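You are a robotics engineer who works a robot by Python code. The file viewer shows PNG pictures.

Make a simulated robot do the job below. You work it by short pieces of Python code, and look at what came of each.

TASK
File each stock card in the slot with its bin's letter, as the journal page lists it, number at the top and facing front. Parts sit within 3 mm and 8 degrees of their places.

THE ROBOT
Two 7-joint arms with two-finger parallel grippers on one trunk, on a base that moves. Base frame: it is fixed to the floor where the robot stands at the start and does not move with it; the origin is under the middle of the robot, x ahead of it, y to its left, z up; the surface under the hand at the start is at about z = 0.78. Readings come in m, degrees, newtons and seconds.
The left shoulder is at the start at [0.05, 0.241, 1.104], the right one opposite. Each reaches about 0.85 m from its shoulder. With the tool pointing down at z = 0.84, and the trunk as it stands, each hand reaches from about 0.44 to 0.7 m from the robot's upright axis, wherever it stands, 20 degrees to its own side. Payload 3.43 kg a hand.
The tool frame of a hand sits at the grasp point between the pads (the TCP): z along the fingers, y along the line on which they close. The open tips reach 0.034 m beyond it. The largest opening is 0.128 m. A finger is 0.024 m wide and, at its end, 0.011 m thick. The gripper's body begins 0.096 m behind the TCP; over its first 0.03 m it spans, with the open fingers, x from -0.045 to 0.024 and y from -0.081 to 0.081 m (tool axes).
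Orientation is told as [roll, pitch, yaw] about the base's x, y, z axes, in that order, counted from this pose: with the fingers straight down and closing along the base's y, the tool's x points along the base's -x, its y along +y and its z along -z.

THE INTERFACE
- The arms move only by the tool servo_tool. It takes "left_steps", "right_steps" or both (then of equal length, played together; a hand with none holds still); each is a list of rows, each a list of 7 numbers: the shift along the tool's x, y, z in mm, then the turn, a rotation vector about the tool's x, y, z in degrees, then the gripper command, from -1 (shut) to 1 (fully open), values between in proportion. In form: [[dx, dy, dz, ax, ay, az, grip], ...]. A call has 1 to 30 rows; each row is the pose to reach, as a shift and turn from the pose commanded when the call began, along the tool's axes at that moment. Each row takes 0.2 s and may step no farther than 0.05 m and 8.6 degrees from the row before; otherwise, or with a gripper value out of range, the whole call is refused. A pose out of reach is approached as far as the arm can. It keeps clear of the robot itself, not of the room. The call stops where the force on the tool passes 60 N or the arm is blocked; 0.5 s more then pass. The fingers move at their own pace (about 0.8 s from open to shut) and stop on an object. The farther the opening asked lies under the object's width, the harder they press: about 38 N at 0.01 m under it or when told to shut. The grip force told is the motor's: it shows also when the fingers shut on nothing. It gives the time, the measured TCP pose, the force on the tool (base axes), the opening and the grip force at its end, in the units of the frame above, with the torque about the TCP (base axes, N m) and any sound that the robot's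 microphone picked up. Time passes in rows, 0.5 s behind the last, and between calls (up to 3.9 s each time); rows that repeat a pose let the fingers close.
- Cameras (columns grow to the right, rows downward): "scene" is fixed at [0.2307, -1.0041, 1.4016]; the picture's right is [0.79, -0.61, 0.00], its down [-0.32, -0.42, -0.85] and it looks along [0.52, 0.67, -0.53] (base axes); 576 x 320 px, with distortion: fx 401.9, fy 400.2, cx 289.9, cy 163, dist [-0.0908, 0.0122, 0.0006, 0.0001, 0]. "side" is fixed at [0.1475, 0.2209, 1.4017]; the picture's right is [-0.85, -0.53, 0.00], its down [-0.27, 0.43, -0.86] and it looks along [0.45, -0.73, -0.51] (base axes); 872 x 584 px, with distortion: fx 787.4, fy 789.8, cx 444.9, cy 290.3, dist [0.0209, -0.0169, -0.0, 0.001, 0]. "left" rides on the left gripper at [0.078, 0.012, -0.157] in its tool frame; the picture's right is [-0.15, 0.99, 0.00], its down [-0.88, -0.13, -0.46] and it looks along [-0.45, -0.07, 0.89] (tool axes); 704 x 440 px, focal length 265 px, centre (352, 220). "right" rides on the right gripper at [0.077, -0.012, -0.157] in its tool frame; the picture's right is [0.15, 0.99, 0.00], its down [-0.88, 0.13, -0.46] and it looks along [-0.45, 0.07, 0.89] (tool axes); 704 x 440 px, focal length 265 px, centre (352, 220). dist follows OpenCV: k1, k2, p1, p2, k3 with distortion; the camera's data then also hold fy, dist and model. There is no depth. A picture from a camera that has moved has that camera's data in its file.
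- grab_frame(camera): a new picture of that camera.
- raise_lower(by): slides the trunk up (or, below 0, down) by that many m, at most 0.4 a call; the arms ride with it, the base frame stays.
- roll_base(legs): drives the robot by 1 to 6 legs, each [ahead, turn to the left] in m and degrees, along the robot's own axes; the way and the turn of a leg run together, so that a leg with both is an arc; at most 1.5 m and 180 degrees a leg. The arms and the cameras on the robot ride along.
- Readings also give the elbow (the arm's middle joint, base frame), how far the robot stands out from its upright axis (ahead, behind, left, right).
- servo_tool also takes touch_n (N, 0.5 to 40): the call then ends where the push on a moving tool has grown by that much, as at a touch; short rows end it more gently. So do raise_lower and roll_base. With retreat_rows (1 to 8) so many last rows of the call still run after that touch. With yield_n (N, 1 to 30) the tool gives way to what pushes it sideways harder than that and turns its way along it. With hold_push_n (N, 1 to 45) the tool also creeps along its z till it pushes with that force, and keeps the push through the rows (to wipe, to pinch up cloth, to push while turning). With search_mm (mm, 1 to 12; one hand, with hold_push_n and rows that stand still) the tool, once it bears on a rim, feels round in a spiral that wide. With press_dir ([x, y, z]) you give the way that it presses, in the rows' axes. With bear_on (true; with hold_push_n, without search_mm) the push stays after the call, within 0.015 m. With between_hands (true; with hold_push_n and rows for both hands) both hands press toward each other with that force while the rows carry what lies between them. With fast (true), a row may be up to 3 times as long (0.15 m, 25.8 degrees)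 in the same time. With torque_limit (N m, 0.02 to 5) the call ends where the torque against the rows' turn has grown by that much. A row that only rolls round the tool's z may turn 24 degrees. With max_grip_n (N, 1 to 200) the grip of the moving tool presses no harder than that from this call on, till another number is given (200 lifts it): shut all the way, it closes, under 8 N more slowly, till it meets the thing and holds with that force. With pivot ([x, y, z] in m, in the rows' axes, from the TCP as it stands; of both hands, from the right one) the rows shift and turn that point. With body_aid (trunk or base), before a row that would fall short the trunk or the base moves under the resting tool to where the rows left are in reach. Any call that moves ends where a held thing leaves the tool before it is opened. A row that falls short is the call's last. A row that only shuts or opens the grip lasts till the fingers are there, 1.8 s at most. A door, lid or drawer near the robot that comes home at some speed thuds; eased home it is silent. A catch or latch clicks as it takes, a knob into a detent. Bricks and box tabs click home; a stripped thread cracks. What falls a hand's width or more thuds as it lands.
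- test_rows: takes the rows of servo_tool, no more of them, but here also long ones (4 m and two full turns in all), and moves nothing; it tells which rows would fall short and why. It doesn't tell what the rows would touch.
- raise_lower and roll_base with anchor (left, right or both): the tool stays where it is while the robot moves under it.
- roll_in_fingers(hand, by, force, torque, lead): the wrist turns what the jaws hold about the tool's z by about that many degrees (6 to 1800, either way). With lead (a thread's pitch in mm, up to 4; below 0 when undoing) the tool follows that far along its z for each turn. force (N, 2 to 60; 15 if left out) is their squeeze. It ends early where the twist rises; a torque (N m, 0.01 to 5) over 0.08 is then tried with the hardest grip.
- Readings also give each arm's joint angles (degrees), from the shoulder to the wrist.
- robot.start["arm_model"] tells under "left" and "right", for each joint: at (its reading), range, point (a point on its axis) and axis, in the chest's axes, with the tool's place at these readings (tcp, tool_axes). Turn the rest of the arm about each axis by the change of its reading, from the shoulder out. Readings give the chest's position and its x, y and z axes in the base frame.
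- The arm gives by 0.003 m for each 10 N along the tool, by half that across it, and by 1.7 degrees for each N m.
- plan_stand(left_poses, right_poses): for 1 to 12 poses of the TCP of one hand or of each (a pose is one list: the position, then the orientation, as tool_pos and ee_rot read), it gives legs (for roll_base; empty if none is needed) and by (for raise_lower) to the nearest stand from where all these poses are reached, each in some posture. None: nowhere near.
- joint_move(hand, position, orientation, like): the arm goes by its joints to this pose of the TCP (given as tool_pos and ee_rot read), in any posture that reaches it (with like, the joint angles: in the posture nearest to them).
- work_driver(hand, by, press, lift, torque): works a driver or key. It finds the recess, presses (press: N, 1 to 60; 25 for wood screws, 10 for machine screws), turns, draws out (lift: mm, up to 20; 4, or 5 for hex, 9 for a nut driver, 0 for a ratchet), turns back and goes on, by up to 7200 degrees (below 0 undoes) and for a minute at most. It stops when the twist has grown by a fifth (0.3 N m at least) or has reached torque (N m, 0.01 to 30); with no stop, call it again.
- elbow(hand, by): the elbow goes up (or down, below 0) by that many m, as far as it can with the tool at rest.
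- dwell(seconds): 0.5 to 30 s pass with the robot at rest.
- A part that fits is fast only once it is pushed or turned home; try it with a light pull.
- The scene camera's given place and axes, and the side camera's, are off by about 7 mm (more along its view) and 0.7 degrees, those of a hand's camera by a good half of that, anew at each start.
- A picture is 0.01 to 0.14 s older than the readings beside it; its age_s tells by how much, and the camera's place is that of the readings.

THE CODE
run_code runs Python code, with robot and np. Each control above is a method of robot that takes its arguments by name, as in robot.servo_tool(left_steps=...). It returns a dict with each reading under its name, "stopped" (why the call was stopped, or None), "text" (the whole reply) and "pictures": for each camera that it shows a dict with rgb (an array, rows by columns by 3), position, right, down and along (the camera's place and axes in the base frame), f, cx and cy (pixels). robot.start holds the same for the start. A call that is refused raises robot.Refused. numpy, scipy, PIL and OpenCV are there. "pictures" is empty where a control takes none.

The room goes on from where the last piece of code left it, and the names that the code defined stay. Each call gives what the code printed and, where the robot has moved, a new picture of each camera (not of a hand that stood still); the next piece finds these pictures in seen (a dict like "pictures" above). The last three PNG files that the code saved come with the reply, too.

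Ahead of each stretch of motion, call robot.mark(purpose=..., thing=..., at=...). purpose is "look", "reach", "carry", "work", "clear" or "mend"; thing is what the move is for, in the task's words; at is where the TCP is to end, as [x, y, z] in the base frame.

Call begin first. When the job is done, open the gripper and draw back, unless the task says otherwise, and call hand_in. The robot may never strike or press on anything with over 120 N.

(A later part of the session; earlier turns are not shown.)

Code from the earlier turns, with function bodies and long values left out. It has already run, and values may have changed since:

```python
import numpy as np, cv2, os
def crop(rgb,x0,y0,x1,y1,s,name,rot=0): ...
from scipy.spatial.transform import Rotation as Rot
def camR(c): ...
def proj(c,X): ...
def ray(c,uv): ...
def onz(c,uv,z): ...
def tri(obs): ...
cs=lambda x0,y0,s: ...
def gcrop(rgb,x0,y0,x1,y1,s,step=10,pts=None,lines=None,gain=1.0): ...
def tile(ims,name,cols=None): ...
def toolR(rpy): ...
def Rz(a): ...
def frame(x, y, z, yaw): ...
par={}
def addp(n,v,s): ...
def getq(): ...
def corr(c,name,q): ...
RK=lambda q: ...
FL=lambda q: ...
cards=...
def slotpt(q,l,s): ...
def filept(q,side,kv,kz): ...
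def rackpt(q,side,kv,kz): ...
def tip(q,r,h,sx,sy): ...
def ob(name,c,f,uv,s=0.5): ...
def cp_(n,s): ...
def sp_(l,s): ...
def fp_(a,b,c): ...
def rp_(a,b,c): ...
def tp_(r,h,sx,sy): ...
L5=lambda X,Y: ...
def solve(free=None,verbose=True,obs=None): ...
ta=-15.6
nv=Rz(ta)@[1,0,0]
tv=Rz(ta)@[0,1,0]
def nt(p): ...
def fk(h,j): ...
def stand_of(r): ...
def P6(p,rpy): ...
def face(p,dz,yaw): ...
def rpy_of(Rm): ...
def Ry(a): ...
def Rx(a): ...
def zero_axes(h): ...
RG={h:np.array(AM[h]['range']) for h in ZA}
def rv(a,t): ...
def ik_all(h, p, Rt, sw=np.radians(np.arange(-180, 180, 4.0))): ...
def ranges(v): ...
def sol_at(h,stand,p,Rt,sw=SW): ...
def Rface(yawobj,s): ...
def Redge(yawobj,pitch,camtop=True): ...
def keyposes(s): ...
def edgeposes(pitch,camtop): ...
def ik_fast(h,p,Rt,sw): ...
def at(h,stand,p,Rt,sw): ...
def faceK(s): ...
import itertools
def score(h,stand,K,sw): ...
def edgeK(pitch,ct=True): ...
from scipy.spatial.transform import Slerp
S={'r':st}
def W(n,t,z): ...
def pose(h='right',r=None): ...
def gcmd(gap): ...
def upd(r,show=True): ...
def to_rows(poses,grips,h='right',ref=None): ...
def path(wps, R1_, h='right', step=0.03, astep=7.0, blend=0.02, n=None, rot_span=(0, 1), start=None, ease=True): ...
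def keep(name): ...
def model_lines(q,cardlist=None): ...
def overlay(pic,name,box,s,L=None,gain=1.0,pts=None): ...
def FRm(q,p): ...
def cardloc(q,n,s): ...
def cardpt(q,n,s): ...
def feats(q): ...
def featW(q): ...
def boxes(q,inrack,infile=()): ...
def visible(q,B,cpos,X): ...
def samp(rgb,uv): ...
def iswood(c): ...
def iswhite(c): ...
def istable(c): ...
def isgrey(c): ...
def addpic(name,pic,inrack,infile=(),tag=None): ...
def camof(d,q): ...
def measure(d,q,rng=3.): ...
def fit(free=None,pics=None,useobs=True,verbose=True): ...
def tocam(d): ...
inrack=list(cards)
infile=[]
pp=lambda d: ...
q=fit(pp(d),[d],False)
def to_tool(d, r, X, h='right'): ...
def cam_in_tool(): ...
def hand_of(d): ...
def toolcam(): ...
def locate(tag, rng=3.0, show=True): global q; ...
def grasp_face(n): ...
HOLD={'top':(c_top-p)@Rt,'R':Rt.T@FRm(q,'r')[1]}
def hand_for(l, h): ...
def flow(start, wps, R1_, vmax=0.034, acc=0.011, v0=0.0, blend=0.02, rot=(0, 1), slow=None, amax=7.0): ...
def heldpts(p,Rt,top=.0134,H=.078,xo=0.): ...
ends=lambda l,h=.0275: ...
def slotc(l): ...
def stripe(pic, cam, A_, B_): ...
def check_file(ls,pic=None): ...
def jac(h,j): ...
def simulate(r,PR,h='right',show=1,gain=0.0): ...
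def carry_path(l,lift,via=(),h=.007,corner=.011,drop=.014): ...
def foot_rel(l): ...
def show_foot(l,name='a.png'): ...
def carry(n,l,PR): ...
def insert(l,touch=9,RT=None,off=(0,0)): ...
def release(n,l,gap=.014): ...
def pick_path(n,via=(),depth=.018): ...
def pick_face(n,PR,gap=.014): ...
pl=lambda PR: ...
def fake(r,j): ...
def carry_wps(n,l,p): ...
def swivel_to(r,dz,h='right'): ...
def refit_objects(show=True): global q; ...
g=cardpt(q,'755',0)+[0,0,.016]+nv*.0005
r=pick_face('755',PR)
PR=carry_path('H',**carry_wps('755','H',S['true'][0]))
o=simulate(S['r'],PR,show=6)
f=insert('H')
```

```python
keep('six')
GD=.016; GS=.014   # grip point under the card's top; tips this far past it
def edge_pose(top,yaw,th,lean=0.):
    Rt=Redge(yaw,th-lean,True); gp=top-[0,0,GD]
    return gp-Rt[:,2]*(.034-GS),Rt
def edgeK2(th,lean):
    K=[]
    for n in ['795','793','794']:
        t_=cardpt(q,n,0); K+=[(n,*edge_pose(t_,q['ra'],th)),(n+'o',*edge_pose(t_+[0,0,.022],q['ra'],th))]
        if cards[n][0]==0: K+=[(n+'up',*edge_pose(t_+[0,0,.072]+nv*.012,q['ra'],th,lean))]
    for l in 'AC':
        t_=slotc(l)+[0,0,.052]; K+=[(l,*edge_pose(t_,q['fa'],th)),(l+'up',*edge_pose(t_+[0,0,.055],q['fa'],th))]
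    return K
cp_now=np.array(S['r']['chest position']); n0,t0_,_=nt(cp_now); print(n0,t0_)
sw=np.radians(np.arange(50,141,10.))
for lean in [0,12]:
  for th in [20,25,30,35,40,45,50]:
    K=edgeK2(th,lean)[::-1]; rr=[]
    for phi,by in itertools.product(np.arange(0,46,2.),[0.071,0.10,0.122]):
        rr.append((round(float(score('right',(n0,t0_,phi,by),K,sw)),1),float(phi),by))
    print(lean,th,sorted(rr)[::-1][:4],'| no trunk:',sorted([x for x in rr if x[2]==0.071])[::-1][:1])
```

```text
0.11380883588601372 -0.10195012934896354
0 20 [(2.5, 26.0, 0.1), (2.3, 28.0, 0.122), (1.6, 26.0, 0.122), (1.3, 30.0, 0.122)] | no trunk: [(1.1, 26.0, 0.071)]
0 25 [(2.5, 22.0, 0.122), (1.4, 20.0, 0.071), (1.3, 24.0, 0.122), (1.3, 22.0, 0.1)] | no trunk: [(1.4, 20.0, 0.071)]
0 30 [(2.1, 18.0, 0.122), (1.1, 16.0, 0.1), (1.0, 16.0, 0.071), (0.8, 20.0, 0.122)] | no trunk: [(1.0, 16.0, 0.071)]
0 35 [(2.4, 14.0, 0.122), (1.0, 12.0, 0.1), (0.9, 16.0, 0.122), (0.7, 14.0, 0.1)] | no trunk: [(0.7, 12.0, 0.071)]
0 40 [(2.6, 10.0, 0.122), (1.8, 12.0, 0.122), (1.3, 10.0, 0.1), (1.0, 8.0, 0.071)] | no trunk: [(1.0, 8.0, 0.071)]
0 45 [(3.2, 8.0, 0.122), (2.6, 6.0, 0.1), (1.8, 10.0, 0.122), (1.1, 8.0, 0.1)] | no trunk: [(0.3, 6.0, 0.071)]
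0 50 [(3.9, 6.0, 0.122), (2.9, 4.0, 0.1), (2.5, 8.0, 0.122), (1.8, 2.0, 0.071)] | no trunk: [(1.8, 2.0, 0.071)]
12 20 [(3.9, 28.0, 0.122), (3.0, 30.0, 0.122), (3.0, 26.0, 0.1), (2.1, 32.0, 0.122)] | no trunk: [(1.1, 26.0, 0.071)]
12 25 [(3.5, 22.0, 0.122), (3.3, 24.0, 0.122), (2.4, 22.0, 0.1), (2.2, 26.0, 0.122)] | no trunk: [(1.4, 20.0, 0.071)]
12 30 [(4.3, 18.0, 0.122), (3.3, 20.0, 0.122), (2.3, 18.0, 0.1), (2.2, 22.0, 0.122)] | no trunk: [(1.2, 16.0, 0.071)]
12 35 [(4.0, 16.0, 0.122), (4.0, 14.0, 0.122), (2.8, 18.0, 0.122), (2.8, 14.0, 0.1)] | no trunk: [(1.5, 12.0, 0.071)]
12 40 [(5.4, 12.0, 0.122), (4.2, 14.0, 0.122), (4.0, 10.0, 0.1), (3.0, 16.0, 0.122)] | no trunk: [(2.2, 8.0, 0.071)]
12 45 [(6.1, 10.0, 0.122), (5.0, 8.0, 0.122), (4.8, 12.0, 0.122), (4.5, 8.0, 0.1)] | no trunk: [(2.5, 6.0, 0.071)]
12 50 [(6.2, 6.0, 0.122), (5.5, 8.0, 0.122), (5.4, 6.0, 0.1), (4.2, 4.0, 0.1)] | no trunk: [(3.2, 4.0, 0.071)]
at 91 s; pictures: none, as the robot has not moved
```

```python
GD=.015; GS=.012; TH=30.
def chest_at(phi,z):
    return {'chest position':[cp_now[0],cp_now[1],z],'chest axes':Rz(phi+ta).T.tolist()}
def flow2(start,keys,vmax=.034,acc=.011,slow=None):
    # keys: (position, rotation, blend); the turn is spread along each stretch
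    pts=[start[0]]+[k[0] for k in keys]; Rs=[start[1]]+[k[1] for k in keys]
    PR=flow((start[0],np.eye(3)),pts[1:],np.eye(3),vmax=vmax,acc=acc,blend=[0]+[k[2] for k in keys],slow=slow)
    cl=np.r_[0,np.cumsum(np.linalg.norm(np.diff(np.array(pts),axis=0),axis=1))]; den=np.linspace(0,cl[-1],2000); X=np.array([np.interp(den,cl,np.array(pts)[:,i]) for i in range(3)]).T
    sl=Slerp(cl,Rot.from_matrix(np.array(Rs))); out=[]
    for p_,_ in PR: out.append((p_,sl(den[np.argmin(np.linalg.norm(X-p_,axis=1))]).as_matrix()))
    out[-1]=(pts[-1],Rs[-1]); return out
def about(pose_,pt,ang,axis):
    Rm=Rot.from_rotvec(axis*np.radians(ang)).as_matrix(); return pt+Rm@(pose_[0]-pt),Rm@pose_[1]
def edge_carry(start,n,l,tgt,lean=12.):
    p,Rt=start; up=np.array([0,0,1.]); over=tgt[0][2]+.027   # foot 12 mm over the middle row's cards
    if cards[n][0]==0:
        Rl=Rot.from_rotvec(tv*np.radians(lean)).as_matrix()@Rt
        keys=[(p+up*.024,Rt,0.),(p+up*.078+nv*.016,Rl,.015),(p+nv*.08+up*.092+tv*(tgt[0]-p)@tv*0,Rl,.03)]
        keys=[(p+up*.024,Rt,0.),(p+up*.078+nv*.016,Rl,.015),(p+nv*.08+up*.092,Rl,.03)]
    else: keys=[(p+up*.042,Rt,.016)]
    a=tgt[0]-nv*.17;a[2]=over; b=tgt[0].copy();b[2]=over
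    keys+=[(a,tgt[1],.05),(b,tgt[1],.02),(tgt[0],tgt[1],0)]
    return flow2(start,keys,vmax=.032,slow=(.07 if cards[n][0]==0 else .026,.014,.03,.014))
def edge_reach(start,n):
    g=edge_pose(cardpt(q,n,0),q['ra'],TH); up=np.array([0,0,1.]); h=g[0]+up*.05
    a=start[0]-nv*.14; 
    return flow2(start,[(a,g[1],.05),(h+nv*.03+up*.005,g[1],.03),(g[0]+up*.025,g[1],.01),(g[0],g[1],0)],vmax=.04,slow=(0,1,.05,.016))
def summ(tag,o):
    JJ=np.array([e[0] for e in o]);E=np.array([e[1] for e in o]); mg=np.minimum(JJ-RG['right'][:,0],RG['right'][:,1]-JJ).min(0)
    print(f'  {tag} n={len(o)} margin',mg.round(),'end',JJ[-1].round(),'elbow n<',E[:,0].max().round(2),'z',E[:,2].min().round(2),E[:,2].max().round(2),'t>',E[:,1].min().round(2),'err',round(max(e[2] for e in o)*1000,1))
phi_now=np.degrees(np.arctan2(S['r']['chest axes'][0][1],S['r']['chest axes'][0][0]))-ta; print(phi_now)
def transition(phi,zc):
    dz=zc-S['r']['chest position'][2]; st_=(S['true'][0]+[0,0,dz],S['true'][1])
    g=edge_pose(cardpt(q,'794',0),q['ra'],TH); hv=(g[0]+[0,0,.05],g[1])
    pre=about(hv,cp_now,phi_now-phi,np.array([0,0,1.]))
    return flow(st_,[pre[0]],pre[1],vmax=.03),hv,g
for phi in [17,19,21]:
    print('phi',phi); zc=1.225
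    PT,hv,g=transition(phi,zc); rr=dict(S['r']);rr.update(chest_at(phi_now,zc)); o=simulate(rr,PT,show=0);summ('turn',o)
    rr=fake(rr,o[-1][0]);rr.update(chest_at(phi,zc)); cur=hv
    for n,l in [('794','B'),('795','C'),('793','A')]:
        PR=flow(cur,[g[0]],g[1]) if n=='794' else edge_reach(cur,n); o=simulate(rr,PR,show=0);summ('reach '+n,o); rr=fake(rr,o[-1][0])
        tg=edge_pose(slotc(l)+[0,0,.0755+.007],q['fa'],TH); PR=edge_carry(PR[-1],n,l,tg); PR=PR+[(tg[0]-[0,0,.031],tg[1]),(tg[0]+[0,0,.015],tg[1])]
        o=simulate(rr,PR,show=0);summ('carry '+l,o); rr=fake(rr,o[-1][0]); cur=PR[-1]
```

```text
43.823143444008124
phi 17
  turn n=12 margin [104.  50.  94.   8.  35.  21. 101.] end [  38.   91.  -53.  136. -129.   67.   71.] elbow n< 0.57 z 1.19 1.25 t> -0.47 err 0.0
  reach 794 n=4 margin [99. 57. 89.  8. 25. 48. 97.] end [  33.   87.  -58.  133. -139.   63.   75.] elbow n< 0.35 z 1.2 1.22 t> -0.61 err 0.0
  carry B n=20 margin [96. 48. 90.  9. 26. 30. 97.] end [  74.   27.  -55.   40. -132.   68.   22.] elbow n< 0.53 z 1.13 1.22 t> -0.61 err 0.0
  reach 795 n=16 margin [97. 51. 80. 11.  6. 17. 85.] end [  36.   50.  -67.  131. -158.   94.   87.] elbow n< 0.53 z 1.06 1.15 t> -0.5 err 0.0
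  carry C n=25 margin [97. 56. 80. 11.  7. 12. 85.] end [  73.   35.  -50.   38. -128.   67.   10.] elbow n< 0.52 z 1.06 1.16 t> -0.54 err 0.0
  reach 793 n=16 margin [88. 60. 89.  5. 10. 38. 87.] end [  22.   80.  -58.  137. -154.   69.   85.] elbow n< 0.52 z 1.13 1.18 t> -0.6 err 0.0
  carry A n=25 margin [89. 33. 90.  5. 11. 21. 87.] end [  78.   12.  -56.   28. -136.   67.   27.] elbow n< 0.54 z 1.11 1.18 t> -0.6 err 0.0
phi 19
  turn n=13 margin [104.  47.  92.   7.  35.  21.  98.] end [  38.   95.  -55.  137. -129.   64.   74.] elbow n< 0.57 z 1.19 1.26 t> -0.47 err 0.0
  reach 794 n=4 margin [99. 52. 87.  7. 24. 51. 94.] end [  33.   91.  -60.  134. -140.   61.   78.] elbow n< 0.35 z 1.22 1.24 t> -0.61 err 0.0
  carry B n=20 margin [97. 53. 87.  8. 25. 31. 94.] end [  73.   31.  -55.   45. -131.   69.   24.] elbow n< 0.54 z 1.13 1.23 t> -0.61 err 0.0
  reach 795 n=16 margin [98. 56. 80.  9.  6. 18. 83.] end [  36.   53.  -67.  133. -158.   93.   89.] elbow n< 0.54 z 1.07 1.15 t> -0.5 err 0.0
  carry C n=25 margin [99. 61. 80.  9.  7. 13. 83.] end [  71.   39.  -50.   42. -127.   68.   12.] elbow n< 0.53 z 1.07 1.16 t> -0.54 err 0.0
  reach 793 n=16 margin [89. 61. 87.  4.  9. 39. 83.] end [  23.   84.  -60.  138. -155.   67.   89.] elbow n< 0.52 z 1.14 1.2 t> -0.6 err 0.0
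  carry A n=25 margin [89. 39. 87.  3. 10. 21. 84.] end [  76.   18.  -56.   36. -136.   69.   30.] elbow n< 0.54 z 1.11 1.2 t> -0.6 err 0.0
phi 21
  turn n=13 margin [105.  44.  89.   5.  34.  21.  96.] end [  39.  100.  -58.  139. -130.   61.   76.] elbow n< 0.57 z 1.19 1.27 t> -0.48 err 0.0
  reach 794 n=4 margin [100.  48.  83.   6.  23.  54.  91.] end [  34.   95.  -64.  135. -141.   58.   81.] elbow n< 0.36 z 1.24 1.26 t> -0.6 err 0.0
  carry B n=20 margin [99. 49. 84.  7. 24. 32. 92.] end [  71.   35.  -55.   49. -130.   70.   26.] elbow n< 0.54 z 1.13 1.25 t> -0.6 err 0.0
  reach 795 n=16 margin [100.  60.  79.   7.   6.  18.  81.] end [  35.   56.  -68.  134. -158.   93.   91.] elbow n< 0.54 z 1.07 1.15 t> -0.5 err 0.0
  carry C n=25 margin [101.  65.  80.   7.   7.  14.  81.] end [  69.   44.  -50.   47. -126.   68.   14.] elbow n< 0.53 z 1.08 1.16 t> -0.55 err 0.0
  reach 793 n=16 margin [89. 57. 84.  2.  7. 41. 79.] end [  23.   87.  -63.  139. -157.   65.   93.] elbow n< 0.52 z 1.14 1.22 t> -0.59 err 0.0
  carry A n=25 margin [90. 44. 84.  2.  9. 22. 80.] end [  74.   22.  -56.   41. -136.   71.   32.] elbow n< 0.55 z 1.12 1.22 t> -0.59 err 0.0
at 91 s; pictures: none, as the robot has not moved
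```

```python
JP=np.array([[n_,-.50-.15*s_,.782+.263*s_] for n_ in np.linspace(.42,.845,30) for s_ in np.linspace(0,1,25)])
def clear_(rr,o):
    oc=np.array(rr['chest position']);Rc=np.array(rr['chest axes']).T; dj=9;dsf=9
    for j,_,_ in o:
        pf,Rf_,el,wr=fk('right',j); sh=np.array([.05,-.241,0]); pts=[(sh+(el-sh)*u,.055) for u in(.5,.75)]+[(el,.073)]+[(el+(wr-el)*u,.052) for u in(.25,.5,.75,1)]
        for x,rad in pts:
            x=nt(oc+Rc@x); dj=min(dj,np.linalg.norm(JP-x,axis=1).min()-rad); dsf=min(dsf,np.hypot(max(.675-x[0],0),max(1.288-x[2],0))-rad)
    return round(dj,3),round(dsf,3)
for phi,de in [(18,0),(18,.04),(18,.07)]:
    print('phi',phi,de); zc=1.225
    PT,hv,g=transition(phi,zc); rr=dict(S['r']);rr.update(chest_at(phi_now,zc)); o=simulate(rr,PT,show=0);summ('turn',o);print('     clear',clear_(rr,o))
    rr=fake(rr,o[-1][0])
    print('     base turn clear',min(clear_({**rr,**chest_at(x,zc)},o[-1:]) for x in np.linspace(phi,phi_now,8)))
    rr.update(chest_at(phi,zc)); cur=hv; rr=fake(rr,swivel_to(rr,de))
    for n,l in [('794','B'),('795','C'),('793','A')]:
        PR=flow(cur,[g[0]],g[1]) if n=='794' else edge_reach(cur,n); o=simulate(rr,PR,show=0);summ('reach '+n,o); print('     clear',clear_(rr,o));rr=fake(rr,o[-1][0])
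        tg=edge_pose(slotc(l)+[0,0,.0755+.007],q['fa'],TH); PR=edge_carry(PR[-1],n,l,tg); PR=PR+[(tg[0]-[0,0,.031],tg[1]),(tg[0]+[0,0,.015],tg[1])]
        o=simulate(rr,PR,show=0);summ('carry '+l,o);print('     clear',clear_(rr,o)); rr=fake(rr,o[-1][0]); cur=PR[-1]
```

```text
phi 18 0
  turn n=12 margin [104.  48.  93.   7.  35.  21.  99.] end [  38.   93.  -54.  137. -129.   66.   73.] elbow n< 0.57 z 1.19 1.26 t> -0.47 err 0.0
     clear (np.float64(0.194), np.float64(0.028))
     base turn clear (np.float64(0.129), np.float64(0.159))
  reach 794 n=4 margin [99. 54. 88.  8. 24. 50. 95.] end [  33.   89.  -59.  133. -140.   62.   77.] elbow n< 0.35 z 1.21 1.23 t> -0.61 err 0.0
     clear (np.float64(0.114), np.float64(0.176))
  carry B n=20 margin [96. 50. 89.  8. 26. 30. 96.] end [  74.   29.  -55.   42. -131.   69.   23.] elbow n< 0.54 z 1.13 1.23 t> -0.61 err 0.0
     clear (np.float64(0.07), np.float64(0.042))
  reach 795 n=16 margin [98. 54. 80. 10.  6. 17. 84.] end [  36.   52.  -67.  132. -158.   94.   88.] elbow n< 0.53 z 1.06 1.15 t> -0.5 err 0.0
     clear (np.float64(0.069), np.float64(0.054))
  carry C n=25 margin [98. 58. 80. 10.  7. 12. 84.] end [  72.   37.  -50.   40. -127.   67.   11.] elbow n< 0.53 z 1.06 1.16 t> -0.54 err 0.0
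     clear (np.float64(0.07), np.float64(0.042))
  reach 793 n=16 margin [88. 62. 88.  4.  9. 39. 85.] end [  22.   82.  -59.  137. -155.   68.   87.] elbow n< 0.52 z 1.13 1.19 t> -0.6 err 0.0
     clear (np.float64(0.066), np.float64(0.054))
  carry A n=25 margin [89. 36. 89.  4. 11. 21. 85.] end [  77.   15.  -56.   32. -136.   68.   29.] elbow n< 0.54 z 1.11 1.19 t> -0.6 err 0.0
     clear (np.float64(0.066), np.float64(0.042))
phi 18 0.04
  turn n=12 margin [104.  48.  93.   7.  35.  21.  99.] end [  38.   93.  -54.  137. -129.   66.   73.] elbow n< 0.57 z 1.19 1.26 t> -0.47 err 0.0
     clear (np.float64(0.194), np.float64(0.028))
     base turn clear (np.float64(0.129), np.float64(0.159))
  reach 794 n=4 margin [ 58.  49. 130.   8.  24.  52.  94.] end [  -8.   88.  -17.  133. -140.   63.   75.] elbow n< 0.35 z 1.21 1.26 t> -0.61 err 0.0
     clear (np.float64(0.109), np.float64(0.176))
  carry B n=20 margin [ 58.  47. 108.   8.  20.  21.  95.] end [  69.   25.  -38.   42. -144.   73.   19.] elbow n< 0.53 z 1.07 1.25 t> -0.61 err 0.0
     clear (np.float64(0.041), np.float64(0.042))
  reach 795 n=16 margin [87. 49. 96. 10.  2. 11. 95.] end [  22.   46.  -51.  132. -162.   97.   77.] elbow n< 0.53 z 1.01 1.13 t> -0.49 err 6.1
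     clear (np.float64(0.058), np.float64(0.054))
  carry C n=25 margin [89. 56. 96. 10.  2.  3. 95.] end [  68.   34.  -36.   40. -138.   70.    8.] elbow n< 0.53 z 1.02 1.14 t> -0.52 err 1.5
     clear (np.float64(0.059), np.float64(0.042))
  reach 793 n=16 margin [ 60.  58. 111.   4.   9.  31.  92.] end [  -6.   76.  -28.  137. -155.   71.   79.] elbow n< 0.52 z 1.1 1.16 t> -0.6 err 0.0
     clear (np.float64(0.042), np.float64(0.054))
  carry A n=25 margin [ 61.  34. 101.   4.  10.  14.  92.] end [  75.   13.  -45.   32. -146.   70.   26.] elbow n< 0.54 z 1.07 1.16 t> -0.6 err 0.0
     clear (np.float64(0.043), np.float64(0.042))
phi 18 0.07
  turn n=12 margin [104.  48.  93.   7.  35.  21.  99.] end [  38.   93.  -54.  137. -129.   66.   73.] elbow n< 0.57 z 1.19 1.26 t> -0.47 err 0.0
     clear (np.float64(0.194), np.float64(0.028))
     base turn clear (np.float64(0.129), np.float64(0.159))
  reach 794 n=4 margin [ 33.  42. 135.   8.  24.  57.  89.] end [ -33.   97.    4.  133. -140.   57.   83.] elbow n< 0.37 z 1.24 1.29 t> -0.6 err 0.0
     clear (np.float64(0.139), np.float64(0.176))
  carry B n=20 margin [  2.   2. 109.   8.  26.  56.  87.] end [-64. 145.  33.  50. -58.  38.  29.] elbow n< 0.52 z 1.24 1.35 t> -0.6 err 171.1
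     clear (np.float64(0.137), np.float64(-0.05))
  reach 795 n=16 margin [  2.   2. 114.  10.  20.  52.  32.] end [ -64.  145.   30.  133. -144.   63.  140.] elbow n< 0.52 z 1.32 1.37 t> -0.41 err 120.1
     clear (np.float64(0.299), np.float64(-0.038))
  carry C n=25 margin [  2.   2. 111.   9.  22.  52.  33.] end [-64. 145.  21.  44. -36.  36.   7.] elbow n< 0.52 z 1.31 1.37 t> -0.51 err 149.1
     clear (np.float64(0.252), np.float64(-0.047))
  reach 793 n=16 margin [  2.   2. 127.   4.  96.  66. 110.] end [-55. 139.  -2. 137.  12. -49. -34.] elbow n< 0.52 z 1.32 1.41 t> -0.45 err 96.4
     clear (np.float64(0.187), np.float64(-0.038))
  carry A n=25 margin [ 2.  2. 99.  4. 56. 65. 37.] end [ -64.  145.   42.   52.  108.  -43. -135.] elbow n< 0.52 z 1.33 1.43 t> -0.45 err 229.2
     clear (np.float64(0.248), np.float64(-0.052))
at 91 s; pictures: none, as the robot has not moved
```

```python
PHI=18.; g=edge_pose(cardpt(q,'794',0),q['ra'],TH)
robot.mark(purpose='reach',thing='stock card 794',at=g[0].round(3).tolist())
upd(robot.raise_lower(by=0.05)); locate('up')
PT,hv,g=transition(PHI,S['r']['chest position'][2]); o=simulate(S['r'],PT,show=4); print(clear_(S['r'],o)); pl(PT)
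assert min(clear_(S['r'],o))>.02
n=len(PT); rows=to_rows(PT,np.interp(np.arange(1,n+1),[2,n-2],[gcmd(.014),gcmd(.072)]),ref=S['true'])
r=upd(robot.servo_tool(right_steps=rows))
```

```text
t 92.3 stopped None | tcp [ 0.7361 -0.4671  0.9707] nt [ 0.8346 -0.2519] rot [-0.3, 0.1, -101.8] gap 0.0137 gf 0.1 F [0.3, 0.0, -0.6] T [-0.01, 0.02, 0.05]
   j [54.6, 77.8, -48.1, 71.9, -98.6, 94.7, -58.9] elbow [ 0.577 -0.407  1.185] chest z 1.2216 base [0.0806, -0.132, 28.0] []
 locate up 248 pts; hand [ 0.7374 -0.4646  0.9701] [  -0.24    0.13 -101.8 ] minus reading [ 1.3  2.5 -0.6] corr [ 0.7133 -1.4273 -0.5096  0.0132 -0.091   0.0988]
    [ 54.  79. -48.  74. -97.  93. -55.] [ 0.576 -0.412  1.188] 0.0
    [ 45.  93. -51. 102. -91.  71. -13.] [ 0.539 -0.461  1.232] 0.0
    [  43.   98.  -56.  126. -111.   59.   40.] [ 0.525 -0.472  1.249] 0.0
    [  42.   93.  -57.  137. -129.   67.   72.] [ 0.539 -0.46   1.228] 0.0
(np.float64(0.191), np.float64(0.029))
[(829, -245, 970), (815, -233, 969), (799, -221, 968), (783, -208, 967), (767, -195, 966), (751, -182, 965), (735, -170, 964), (719, -157, 963), (703, -144, 962), (687, -131, 961), (674, -120, 960), (668, -115, 959)]
t 95.2 stopped None | tcp [ 0.6106 -0.2923  0.9601] nt [ 0.6667 -0.1173] rot [-0.2, 30.5, -169.8] gap 0.0723 gf 0.1 F [-0.8, 1.1, -0.7] T [0.0, 0.01, 0.01]
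   j [40.4, 93.9, -55.8, 137.6, -129.1, 66.0, 73.3] elbow [ 0.536 -0.463  1.232] chest z 1.2217 base [0.0806, -0.132, 28.0] []
at 95 s; pictures: scene, right, left, side
```

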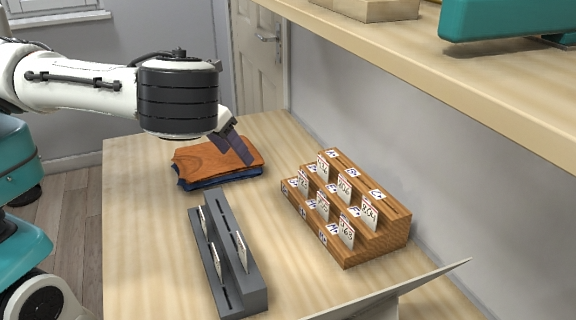

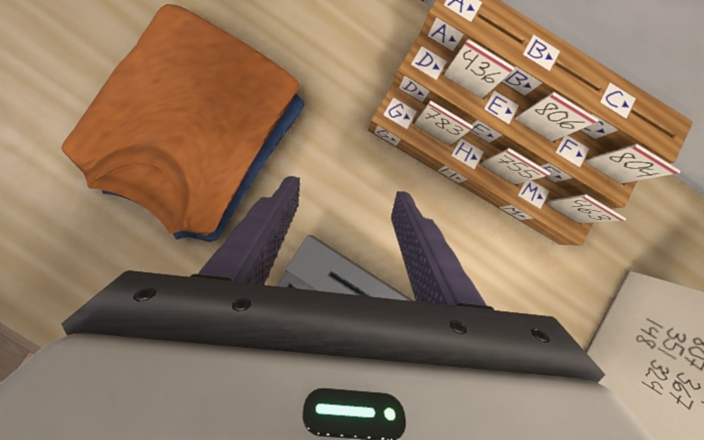

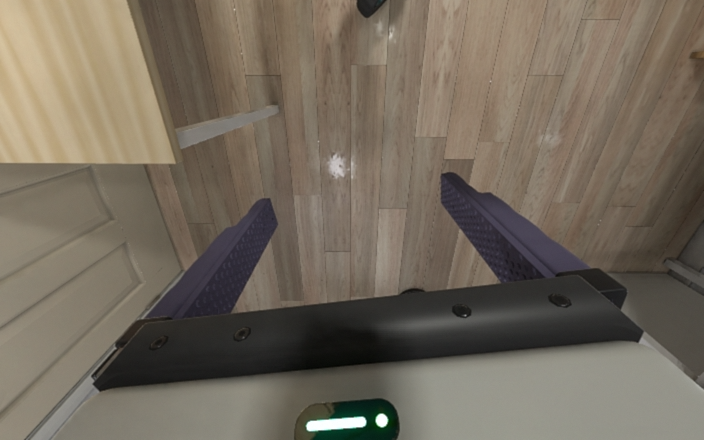

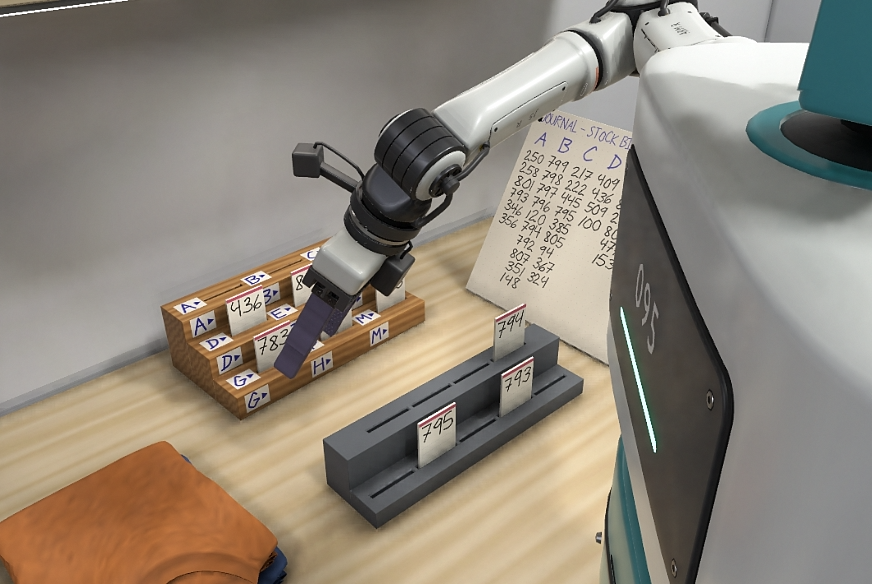

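```python
keep('lean'); locate('lean')
r=upd(robot.roll_base(legs=[[0,float(PHI-phi_now)]]))
print(r['chest position'],r['chest axes'])
p,Rt=locate('h794',4.); print('aim',hv[0],rpy_of(hv[1]))
print('card top in tool',((np.array([cardpt(q,'794',s) for s in(-1,0,1)])-p)@Rt*1000).round(1))
c=camof(S['d'],q)
gcrop(seen['right']['rgb'] if False else S['d']['pic']['rgb'],270,150,430,300,8,pts=proj(c,[cardpt(q,n,s) for n in('794','793') for s in(-1,1)]),gain=1.2).save('a.png')
```

```text
locate lean 262 pts; hand [ 0.612  -0.29    0.9606] [  -0.24   30.19 -169.8 ] minus reading [1.4 2.3 0.5] corr [ 0.2172  0.3019  1.4351  0.0583  0.0647 -0.0152]
t 97.0 stopped None | tcp [ 0.4855 -0.5068  0.9611] nt [ 0.6039 -0.3576] rot [-0.2, 30.4, 164.1] gap 0.0723 gf 0.0 F [-0.2, 0.9, -0.4] T [-0.01, 0.03, -0.01]
   j [40.3, 94.0, -55.8, 137.5, -129.0, 65.8, 73.1] elbow [ 0.336 -0.608  1.234] chest z 1.2217 base [0.084, -0.1264, 1.9] []
[0.0831, -0.1298, 1.2217] [[0.9993, 0.0386, 0.0], [-0.0386, 0.9993, -0.0002], [0.0, 0.0002, 1.0]]
 locate h794 181 pts; hand [ 0.4882 -0.5059  0.9603] [ -0.23  30.23 164.2 ] minus reading [ 2.7  0.9 -0.8] corr [-0.1537 -0.6688  0.0664 -0.0625  0.0237  0.0697]
aim [ 0.4886 -0.5054  0.9594] [  0.      30.     164.7291]
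card top in tool [[-18.2 -27.6  53.2]
 [-17.9  -0.5  53.2]
 [-17.7  26.6  53.2]]
at 97 s; pictures: scene, right, left, side, a.png
```

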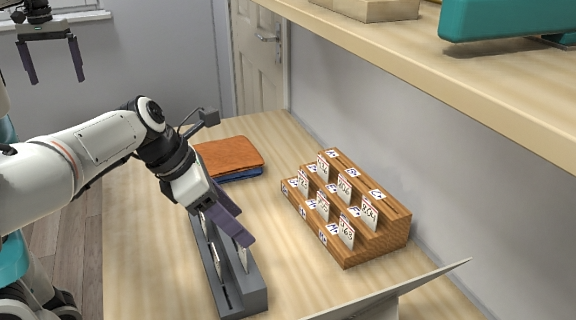

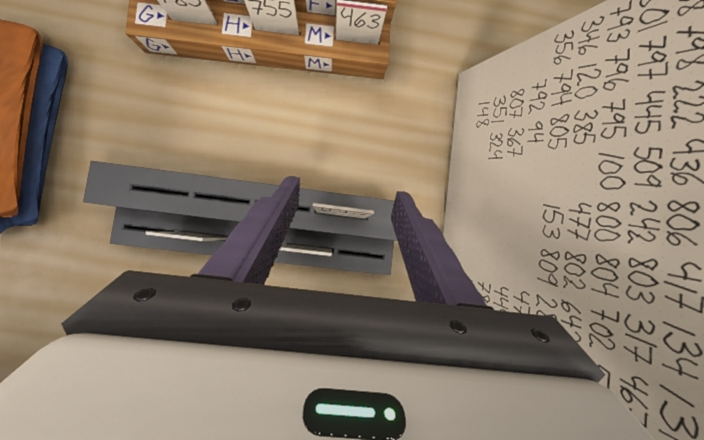

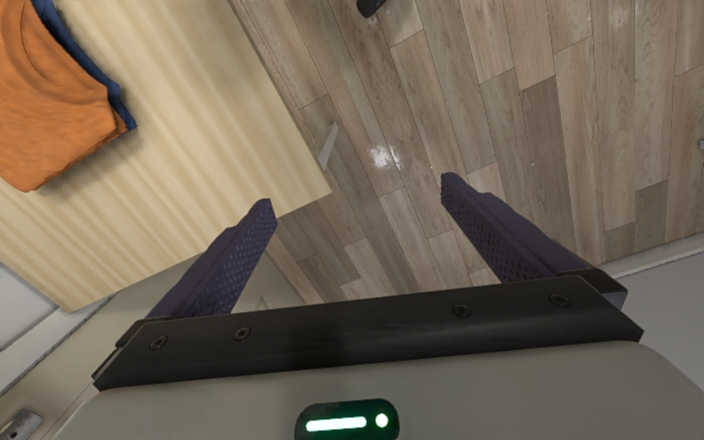

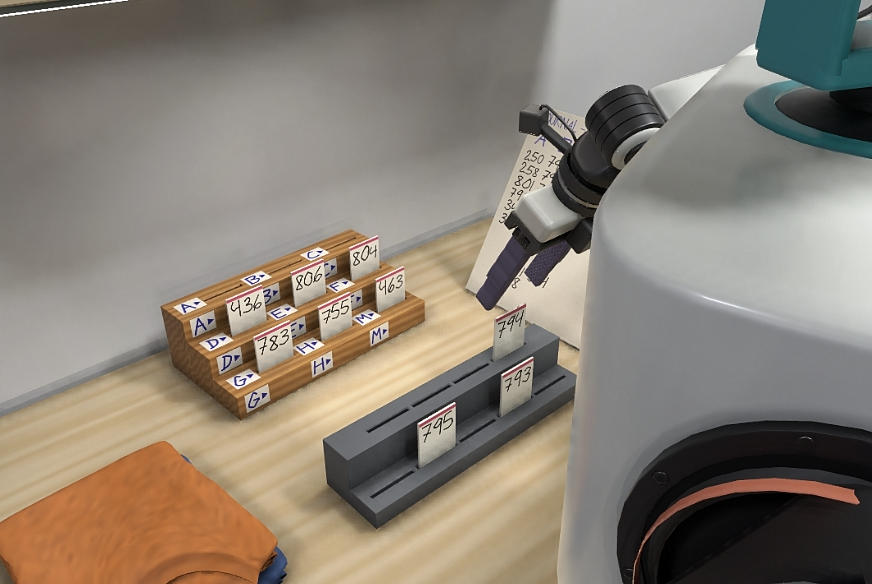

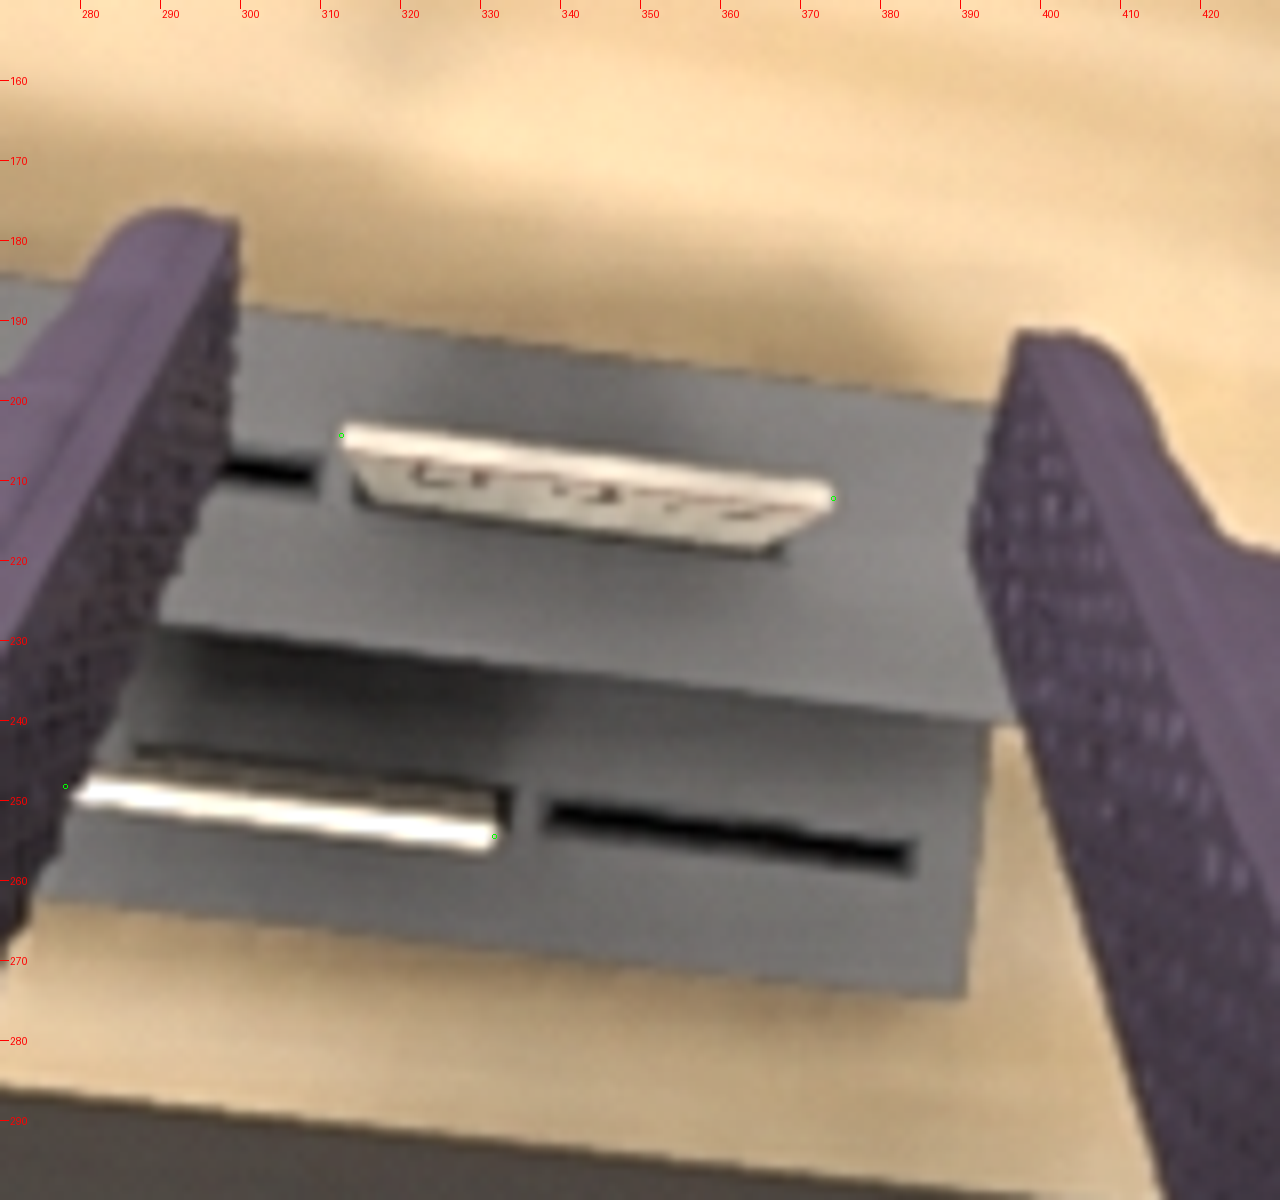

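```python
def show_edge(name='a.png',l=None):
    p,Rt=S['true']; tc=toolcam(); u=np.array([0,.027,0]); pts=proj(tc,[HOLD['top']-u,HOLD['top']+u,HOLD['foot']-u+HOLD['fr'],HOLD['foot']+u+HOLD['fr']])
    print(' px top ends / foot front corners',pts.round(1).tolist())
    ims=[gcrop(S['d']['pic']['rgb'],295,180,400,250,10,pts=np.r_[pts,proj(camof(S['d'],q),ends(l))] if l else pts,gain=1.15)]
    sp=robot.grab_frame(camera='side')['pictures']['side']; cS=corr(sp,'side',q); X=p+np.array([HOLD['foot']-u+HOLD['fr'],HOLD['foot']+u+HOLD['fr']])@Rt.T; w=proj(cS,X); m=w.mean(0).astype(int)
    ims.append(gcrop(sp['rgb'],m[0]-45,m[1]-50,m[0]+45,m[1]+20,10,pts=np.r_[w,proj(cS,ends(l))] if l else w)); tile(ims,name,1)
def pick_edge(n,PR):
    robot.mark(purpose='reach',thing=f'stock card {n}',at=PR[-1][0].round(3).tolist())
    rows=to_rows(PR+[PR[-1]],[gcmd(.072)]*len(PR)+[-1],ref=S['true'])
    r=upd(robot.servo_tool(right_steps=rows,max_grip_n=30))
    ct=cardpt(q,n,0); inrack.remove(n); p,Rt=locate('g'+n)
    top=(ct-p)@Rt; ft=(ct-[0,0,.0755]-p)@Rt; print(' card top in tool',(top*1000).round(2),'foot',(ft*1000).round(2))
    top[1]=0;ft[1]=0; dn=(ft-top)/np.linalg.norm(ft-top)
    HOLD.clear(); HOLD.update(n=n,top=top,foot=ft,fr=np.array([-dn[2],0,dn[0]])*.0015); return r
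g=edge_pose(cardpt(q,'794',0),q['ra'],TH)
PR=flow(S['true'],[g[0]],g[1],vmax=.016,rot=(0,.6)); o=simulate(S['r'],PR,show=9)
r=pick_edge('794',PR); show_edge()
```

```text
[  40.   93.  -56.  137. -130.   66.   73.] [ 0.341 -0.61   1.227] 0.0
    [  36.   89.  -61.  134. -139.   62.   77.] [ 0.351 -0.606  1.21 ] 0.0
t 99.4 stopped None | tcp [ 0.4854 -0.5051  0.9109] nt [ 0.6034 -0.356 ] rot [0.3, 30.1, 164.9] gap 0.0529 gf 29.7 F [-0.6, 0.6, 0.8] T [-0.01, -0.02, 0.01]
   j [35.2, 89.8, -60.5, 134.3, -139.3, 62.3, 76.8] elbow [ 0.349 -0.608  1.212] chest z 1.2217 base [0.0841, -0.1264, 1.9] []
 locate g794 133 pts; hand [ 0.4883 -0.5047  0.9109] [  0.34  29.98 164.91] minus reading [2.9 0.4 0. ] corr [ 1.1868 -0.6719  0.8241  0.0507 -0.0674 -0.0327]
 card top in tool [ 7.15  0.51 10.56] foot [-30.58   0.13  75.96]
 px top ends / foot front corners [[308.6, 195.6], [386.3, 206.3], [315.0, 208.3], [370.1, 215.7]]
at 99 s; pictures: scene, right, side, a.png
```

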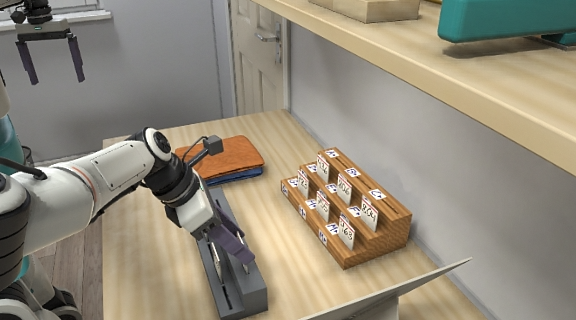

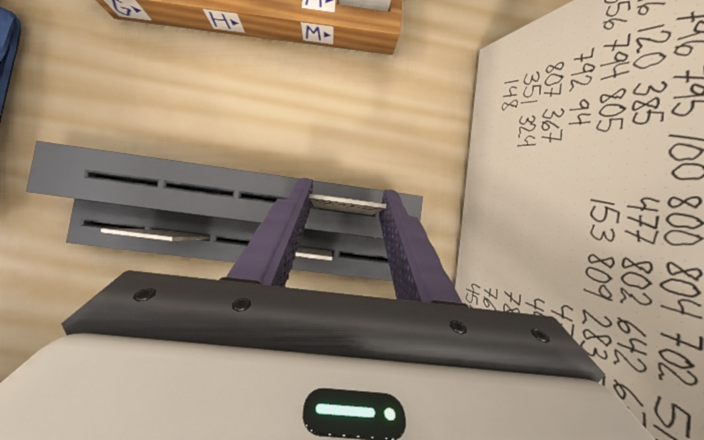

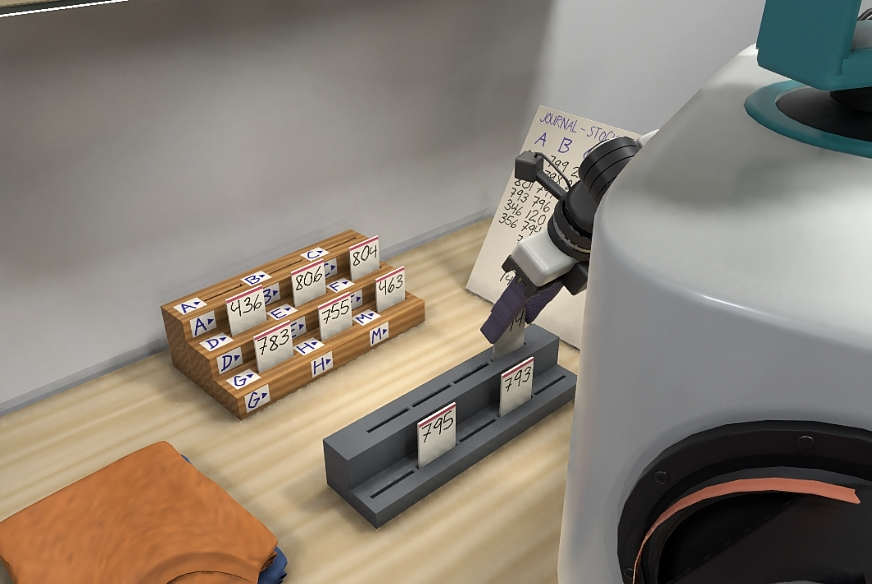

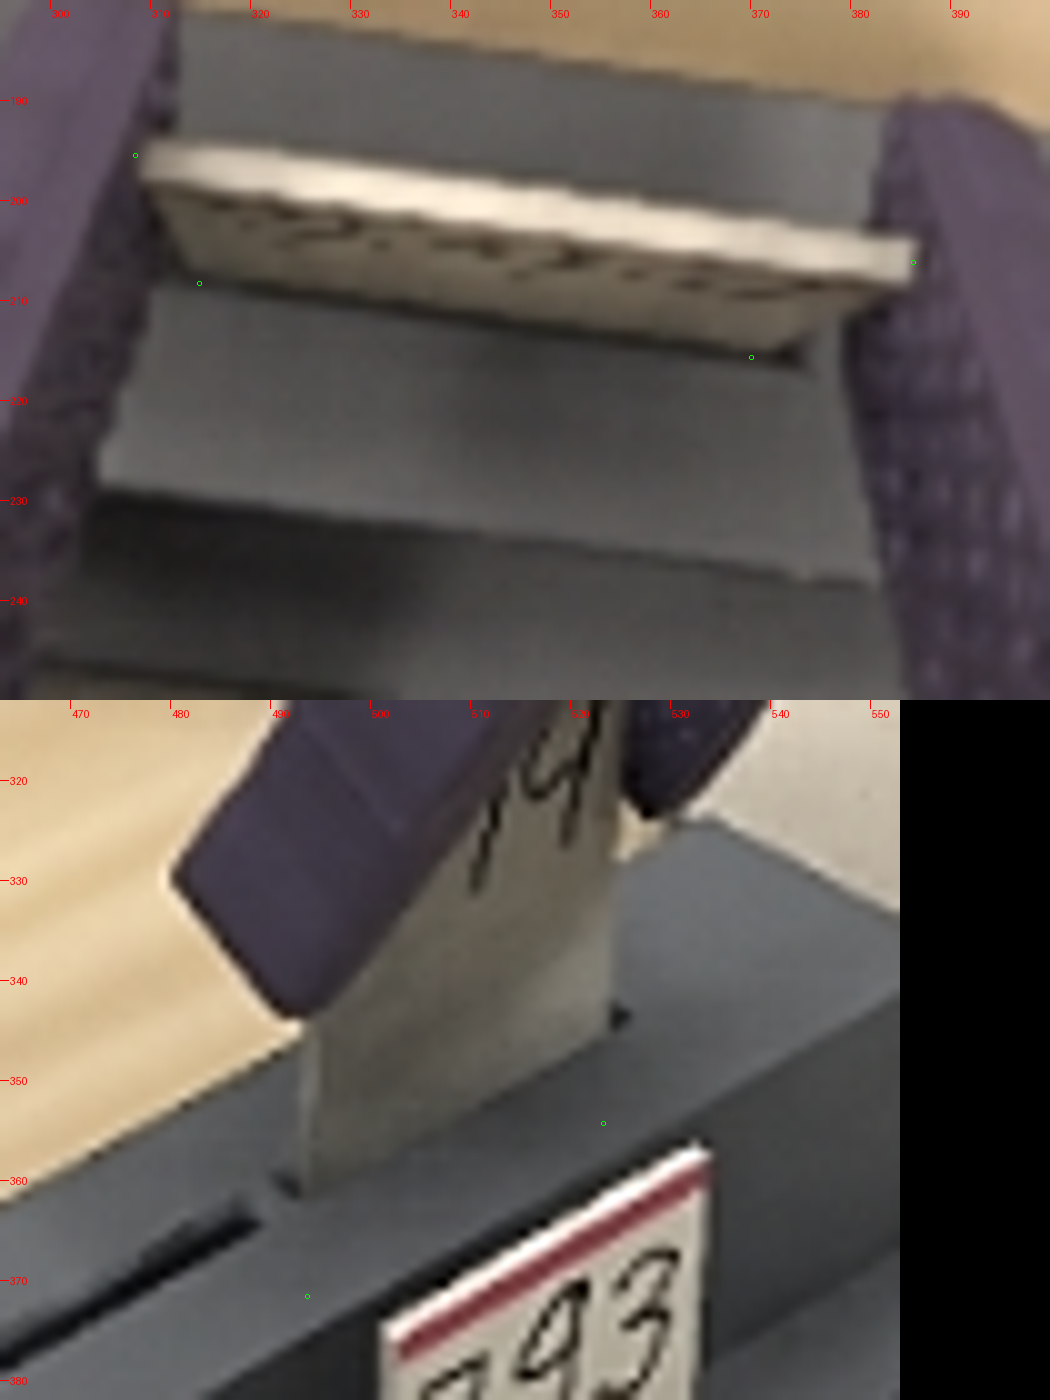

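```python
def hand_R():
    dn=HOLD['foot']-HOLD['top']; return Redge(q['fa'],np.degrees(np.arctan2(-dn[0],dn[2])),True)
def plan_edge_carry(n,l,h=.007):
    RT=hand_R(); tg=(slotc(l)+[0,0,h]-RT@HOLD['foot'],RT); PR=edge_carry(S['true'],n,l,tg)
    print('foot path',[tuple((nt(x[0]+x[1]@HOLD['foot'])*1000).round().astype(int).tolist()) for x in PR])
    o=simulate(S['r'],PR+[(tg[0]-[0,0,.033],RT)],show=0); summ('carry',o); cl=clear_(S['r'],o); print('clear',cl)
    t=robot.test_rows(right_steps=to_rows(PR+[(tg[0]-[0,0,.033],RT)],[-1]*(len(PR)+1),ref=S['true']))['text']; print(t)
    return PR,min(cl)>.02 and max(e[2] for e in o)<.001 and 'every row is in reach' in t
def carry_edge(n,l,PR):
    robot.mark(purpose='carry',thing=f'stock card {n} to slot {l}',at=(PR[-1][0]-[0,0,.0305]).round(3).tolist())
    r=upd(robot.servo_tool(right_steps=to_rows(PR,[-1]*len(PR),ref=S['true'])))
    locate('h'+l); print(' foot rel slot (u,v,w)',foot_rel(l).round(2)); show_edge('a.png',l)
PR,ok=plan_edge_carry('794','B'); print(ok)
```

```text
foot path [(617, -355, 837), (617, -355, 850), (619, -354, 865), (635, -342, 876), (660, -325, 882), (684, -307, 888), (708, -289, 894), (732, -272, 900), (758, -256, 905), (787, -246, 908), (817, -242, 910), (847, -242, 910), (878, -242, 910), (907, -242, 910), (928, -242, 909), (940, -242, 902), (943, -242, 890), (943, -242, 883)]
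  carry n=19 margin [96. 51. 87.  8. 26. 30. 96.] end [  71.   28.  -56.   39. -131.   63.   23.] elbow n< 0.54 z 1.13 1.22 t> -0.61 err 0.0
clear (np.float64(0.069), np.float64(0.041))
every row is in reach
True
at 99 s; pictures: scene, side
```

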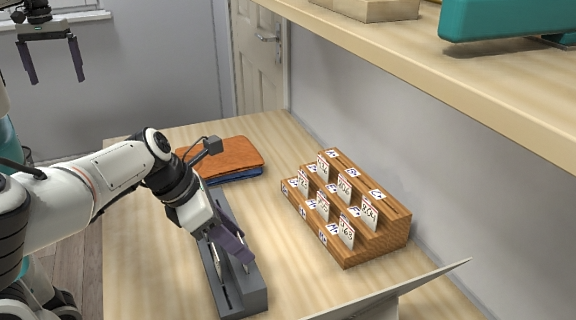

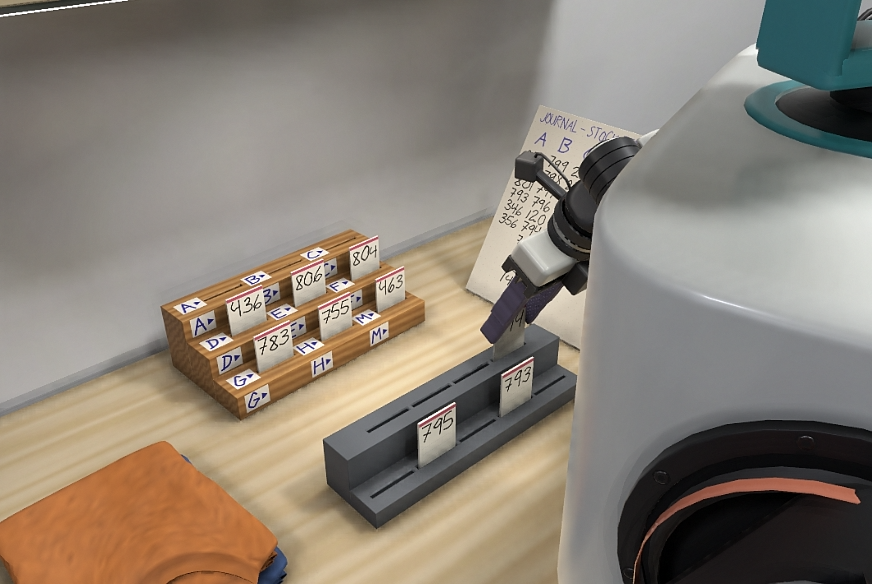

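```python
carry_edge('794','B',PR)
```

```text
t 103.5 stopped None | tcp [ 0.8292 -0.486   0.9646] nt [ 0.9293 -0.2451] rot [-0.3, 30.1, 167.6] gap 0.0529 gf 30.3 F [0.5, 0.0, -0.4] T [-0.02, -0.01, 0.01]
   j [72.2, 29.7, -55.4, 43.6, -130.8, 67.5, 24.1] elbow [ 0.534 -0.369  1.149] chest z 1.2246 base [0.0841, -0.1264, 1.9] []
 locate hB 90 pts; hand [ 0.8317 -0.4849  0.9633] [ -0.35  30.02 167.52] minus reading [ 2.5  1.1 -1.3] corr [-0.122  -0.2619 -0.0143 -0.0267  0.0124  0.0605]
 foot rel slot (u,v,w) [-0.07 -0.03  6.48]
 px top ends / foot front corners [[308.6, 195.6], [386.3, 206.3], [315.0, 208.3], [370.1, 215.7]]
at 103 s; pictures: scene, right, side, a.png
```

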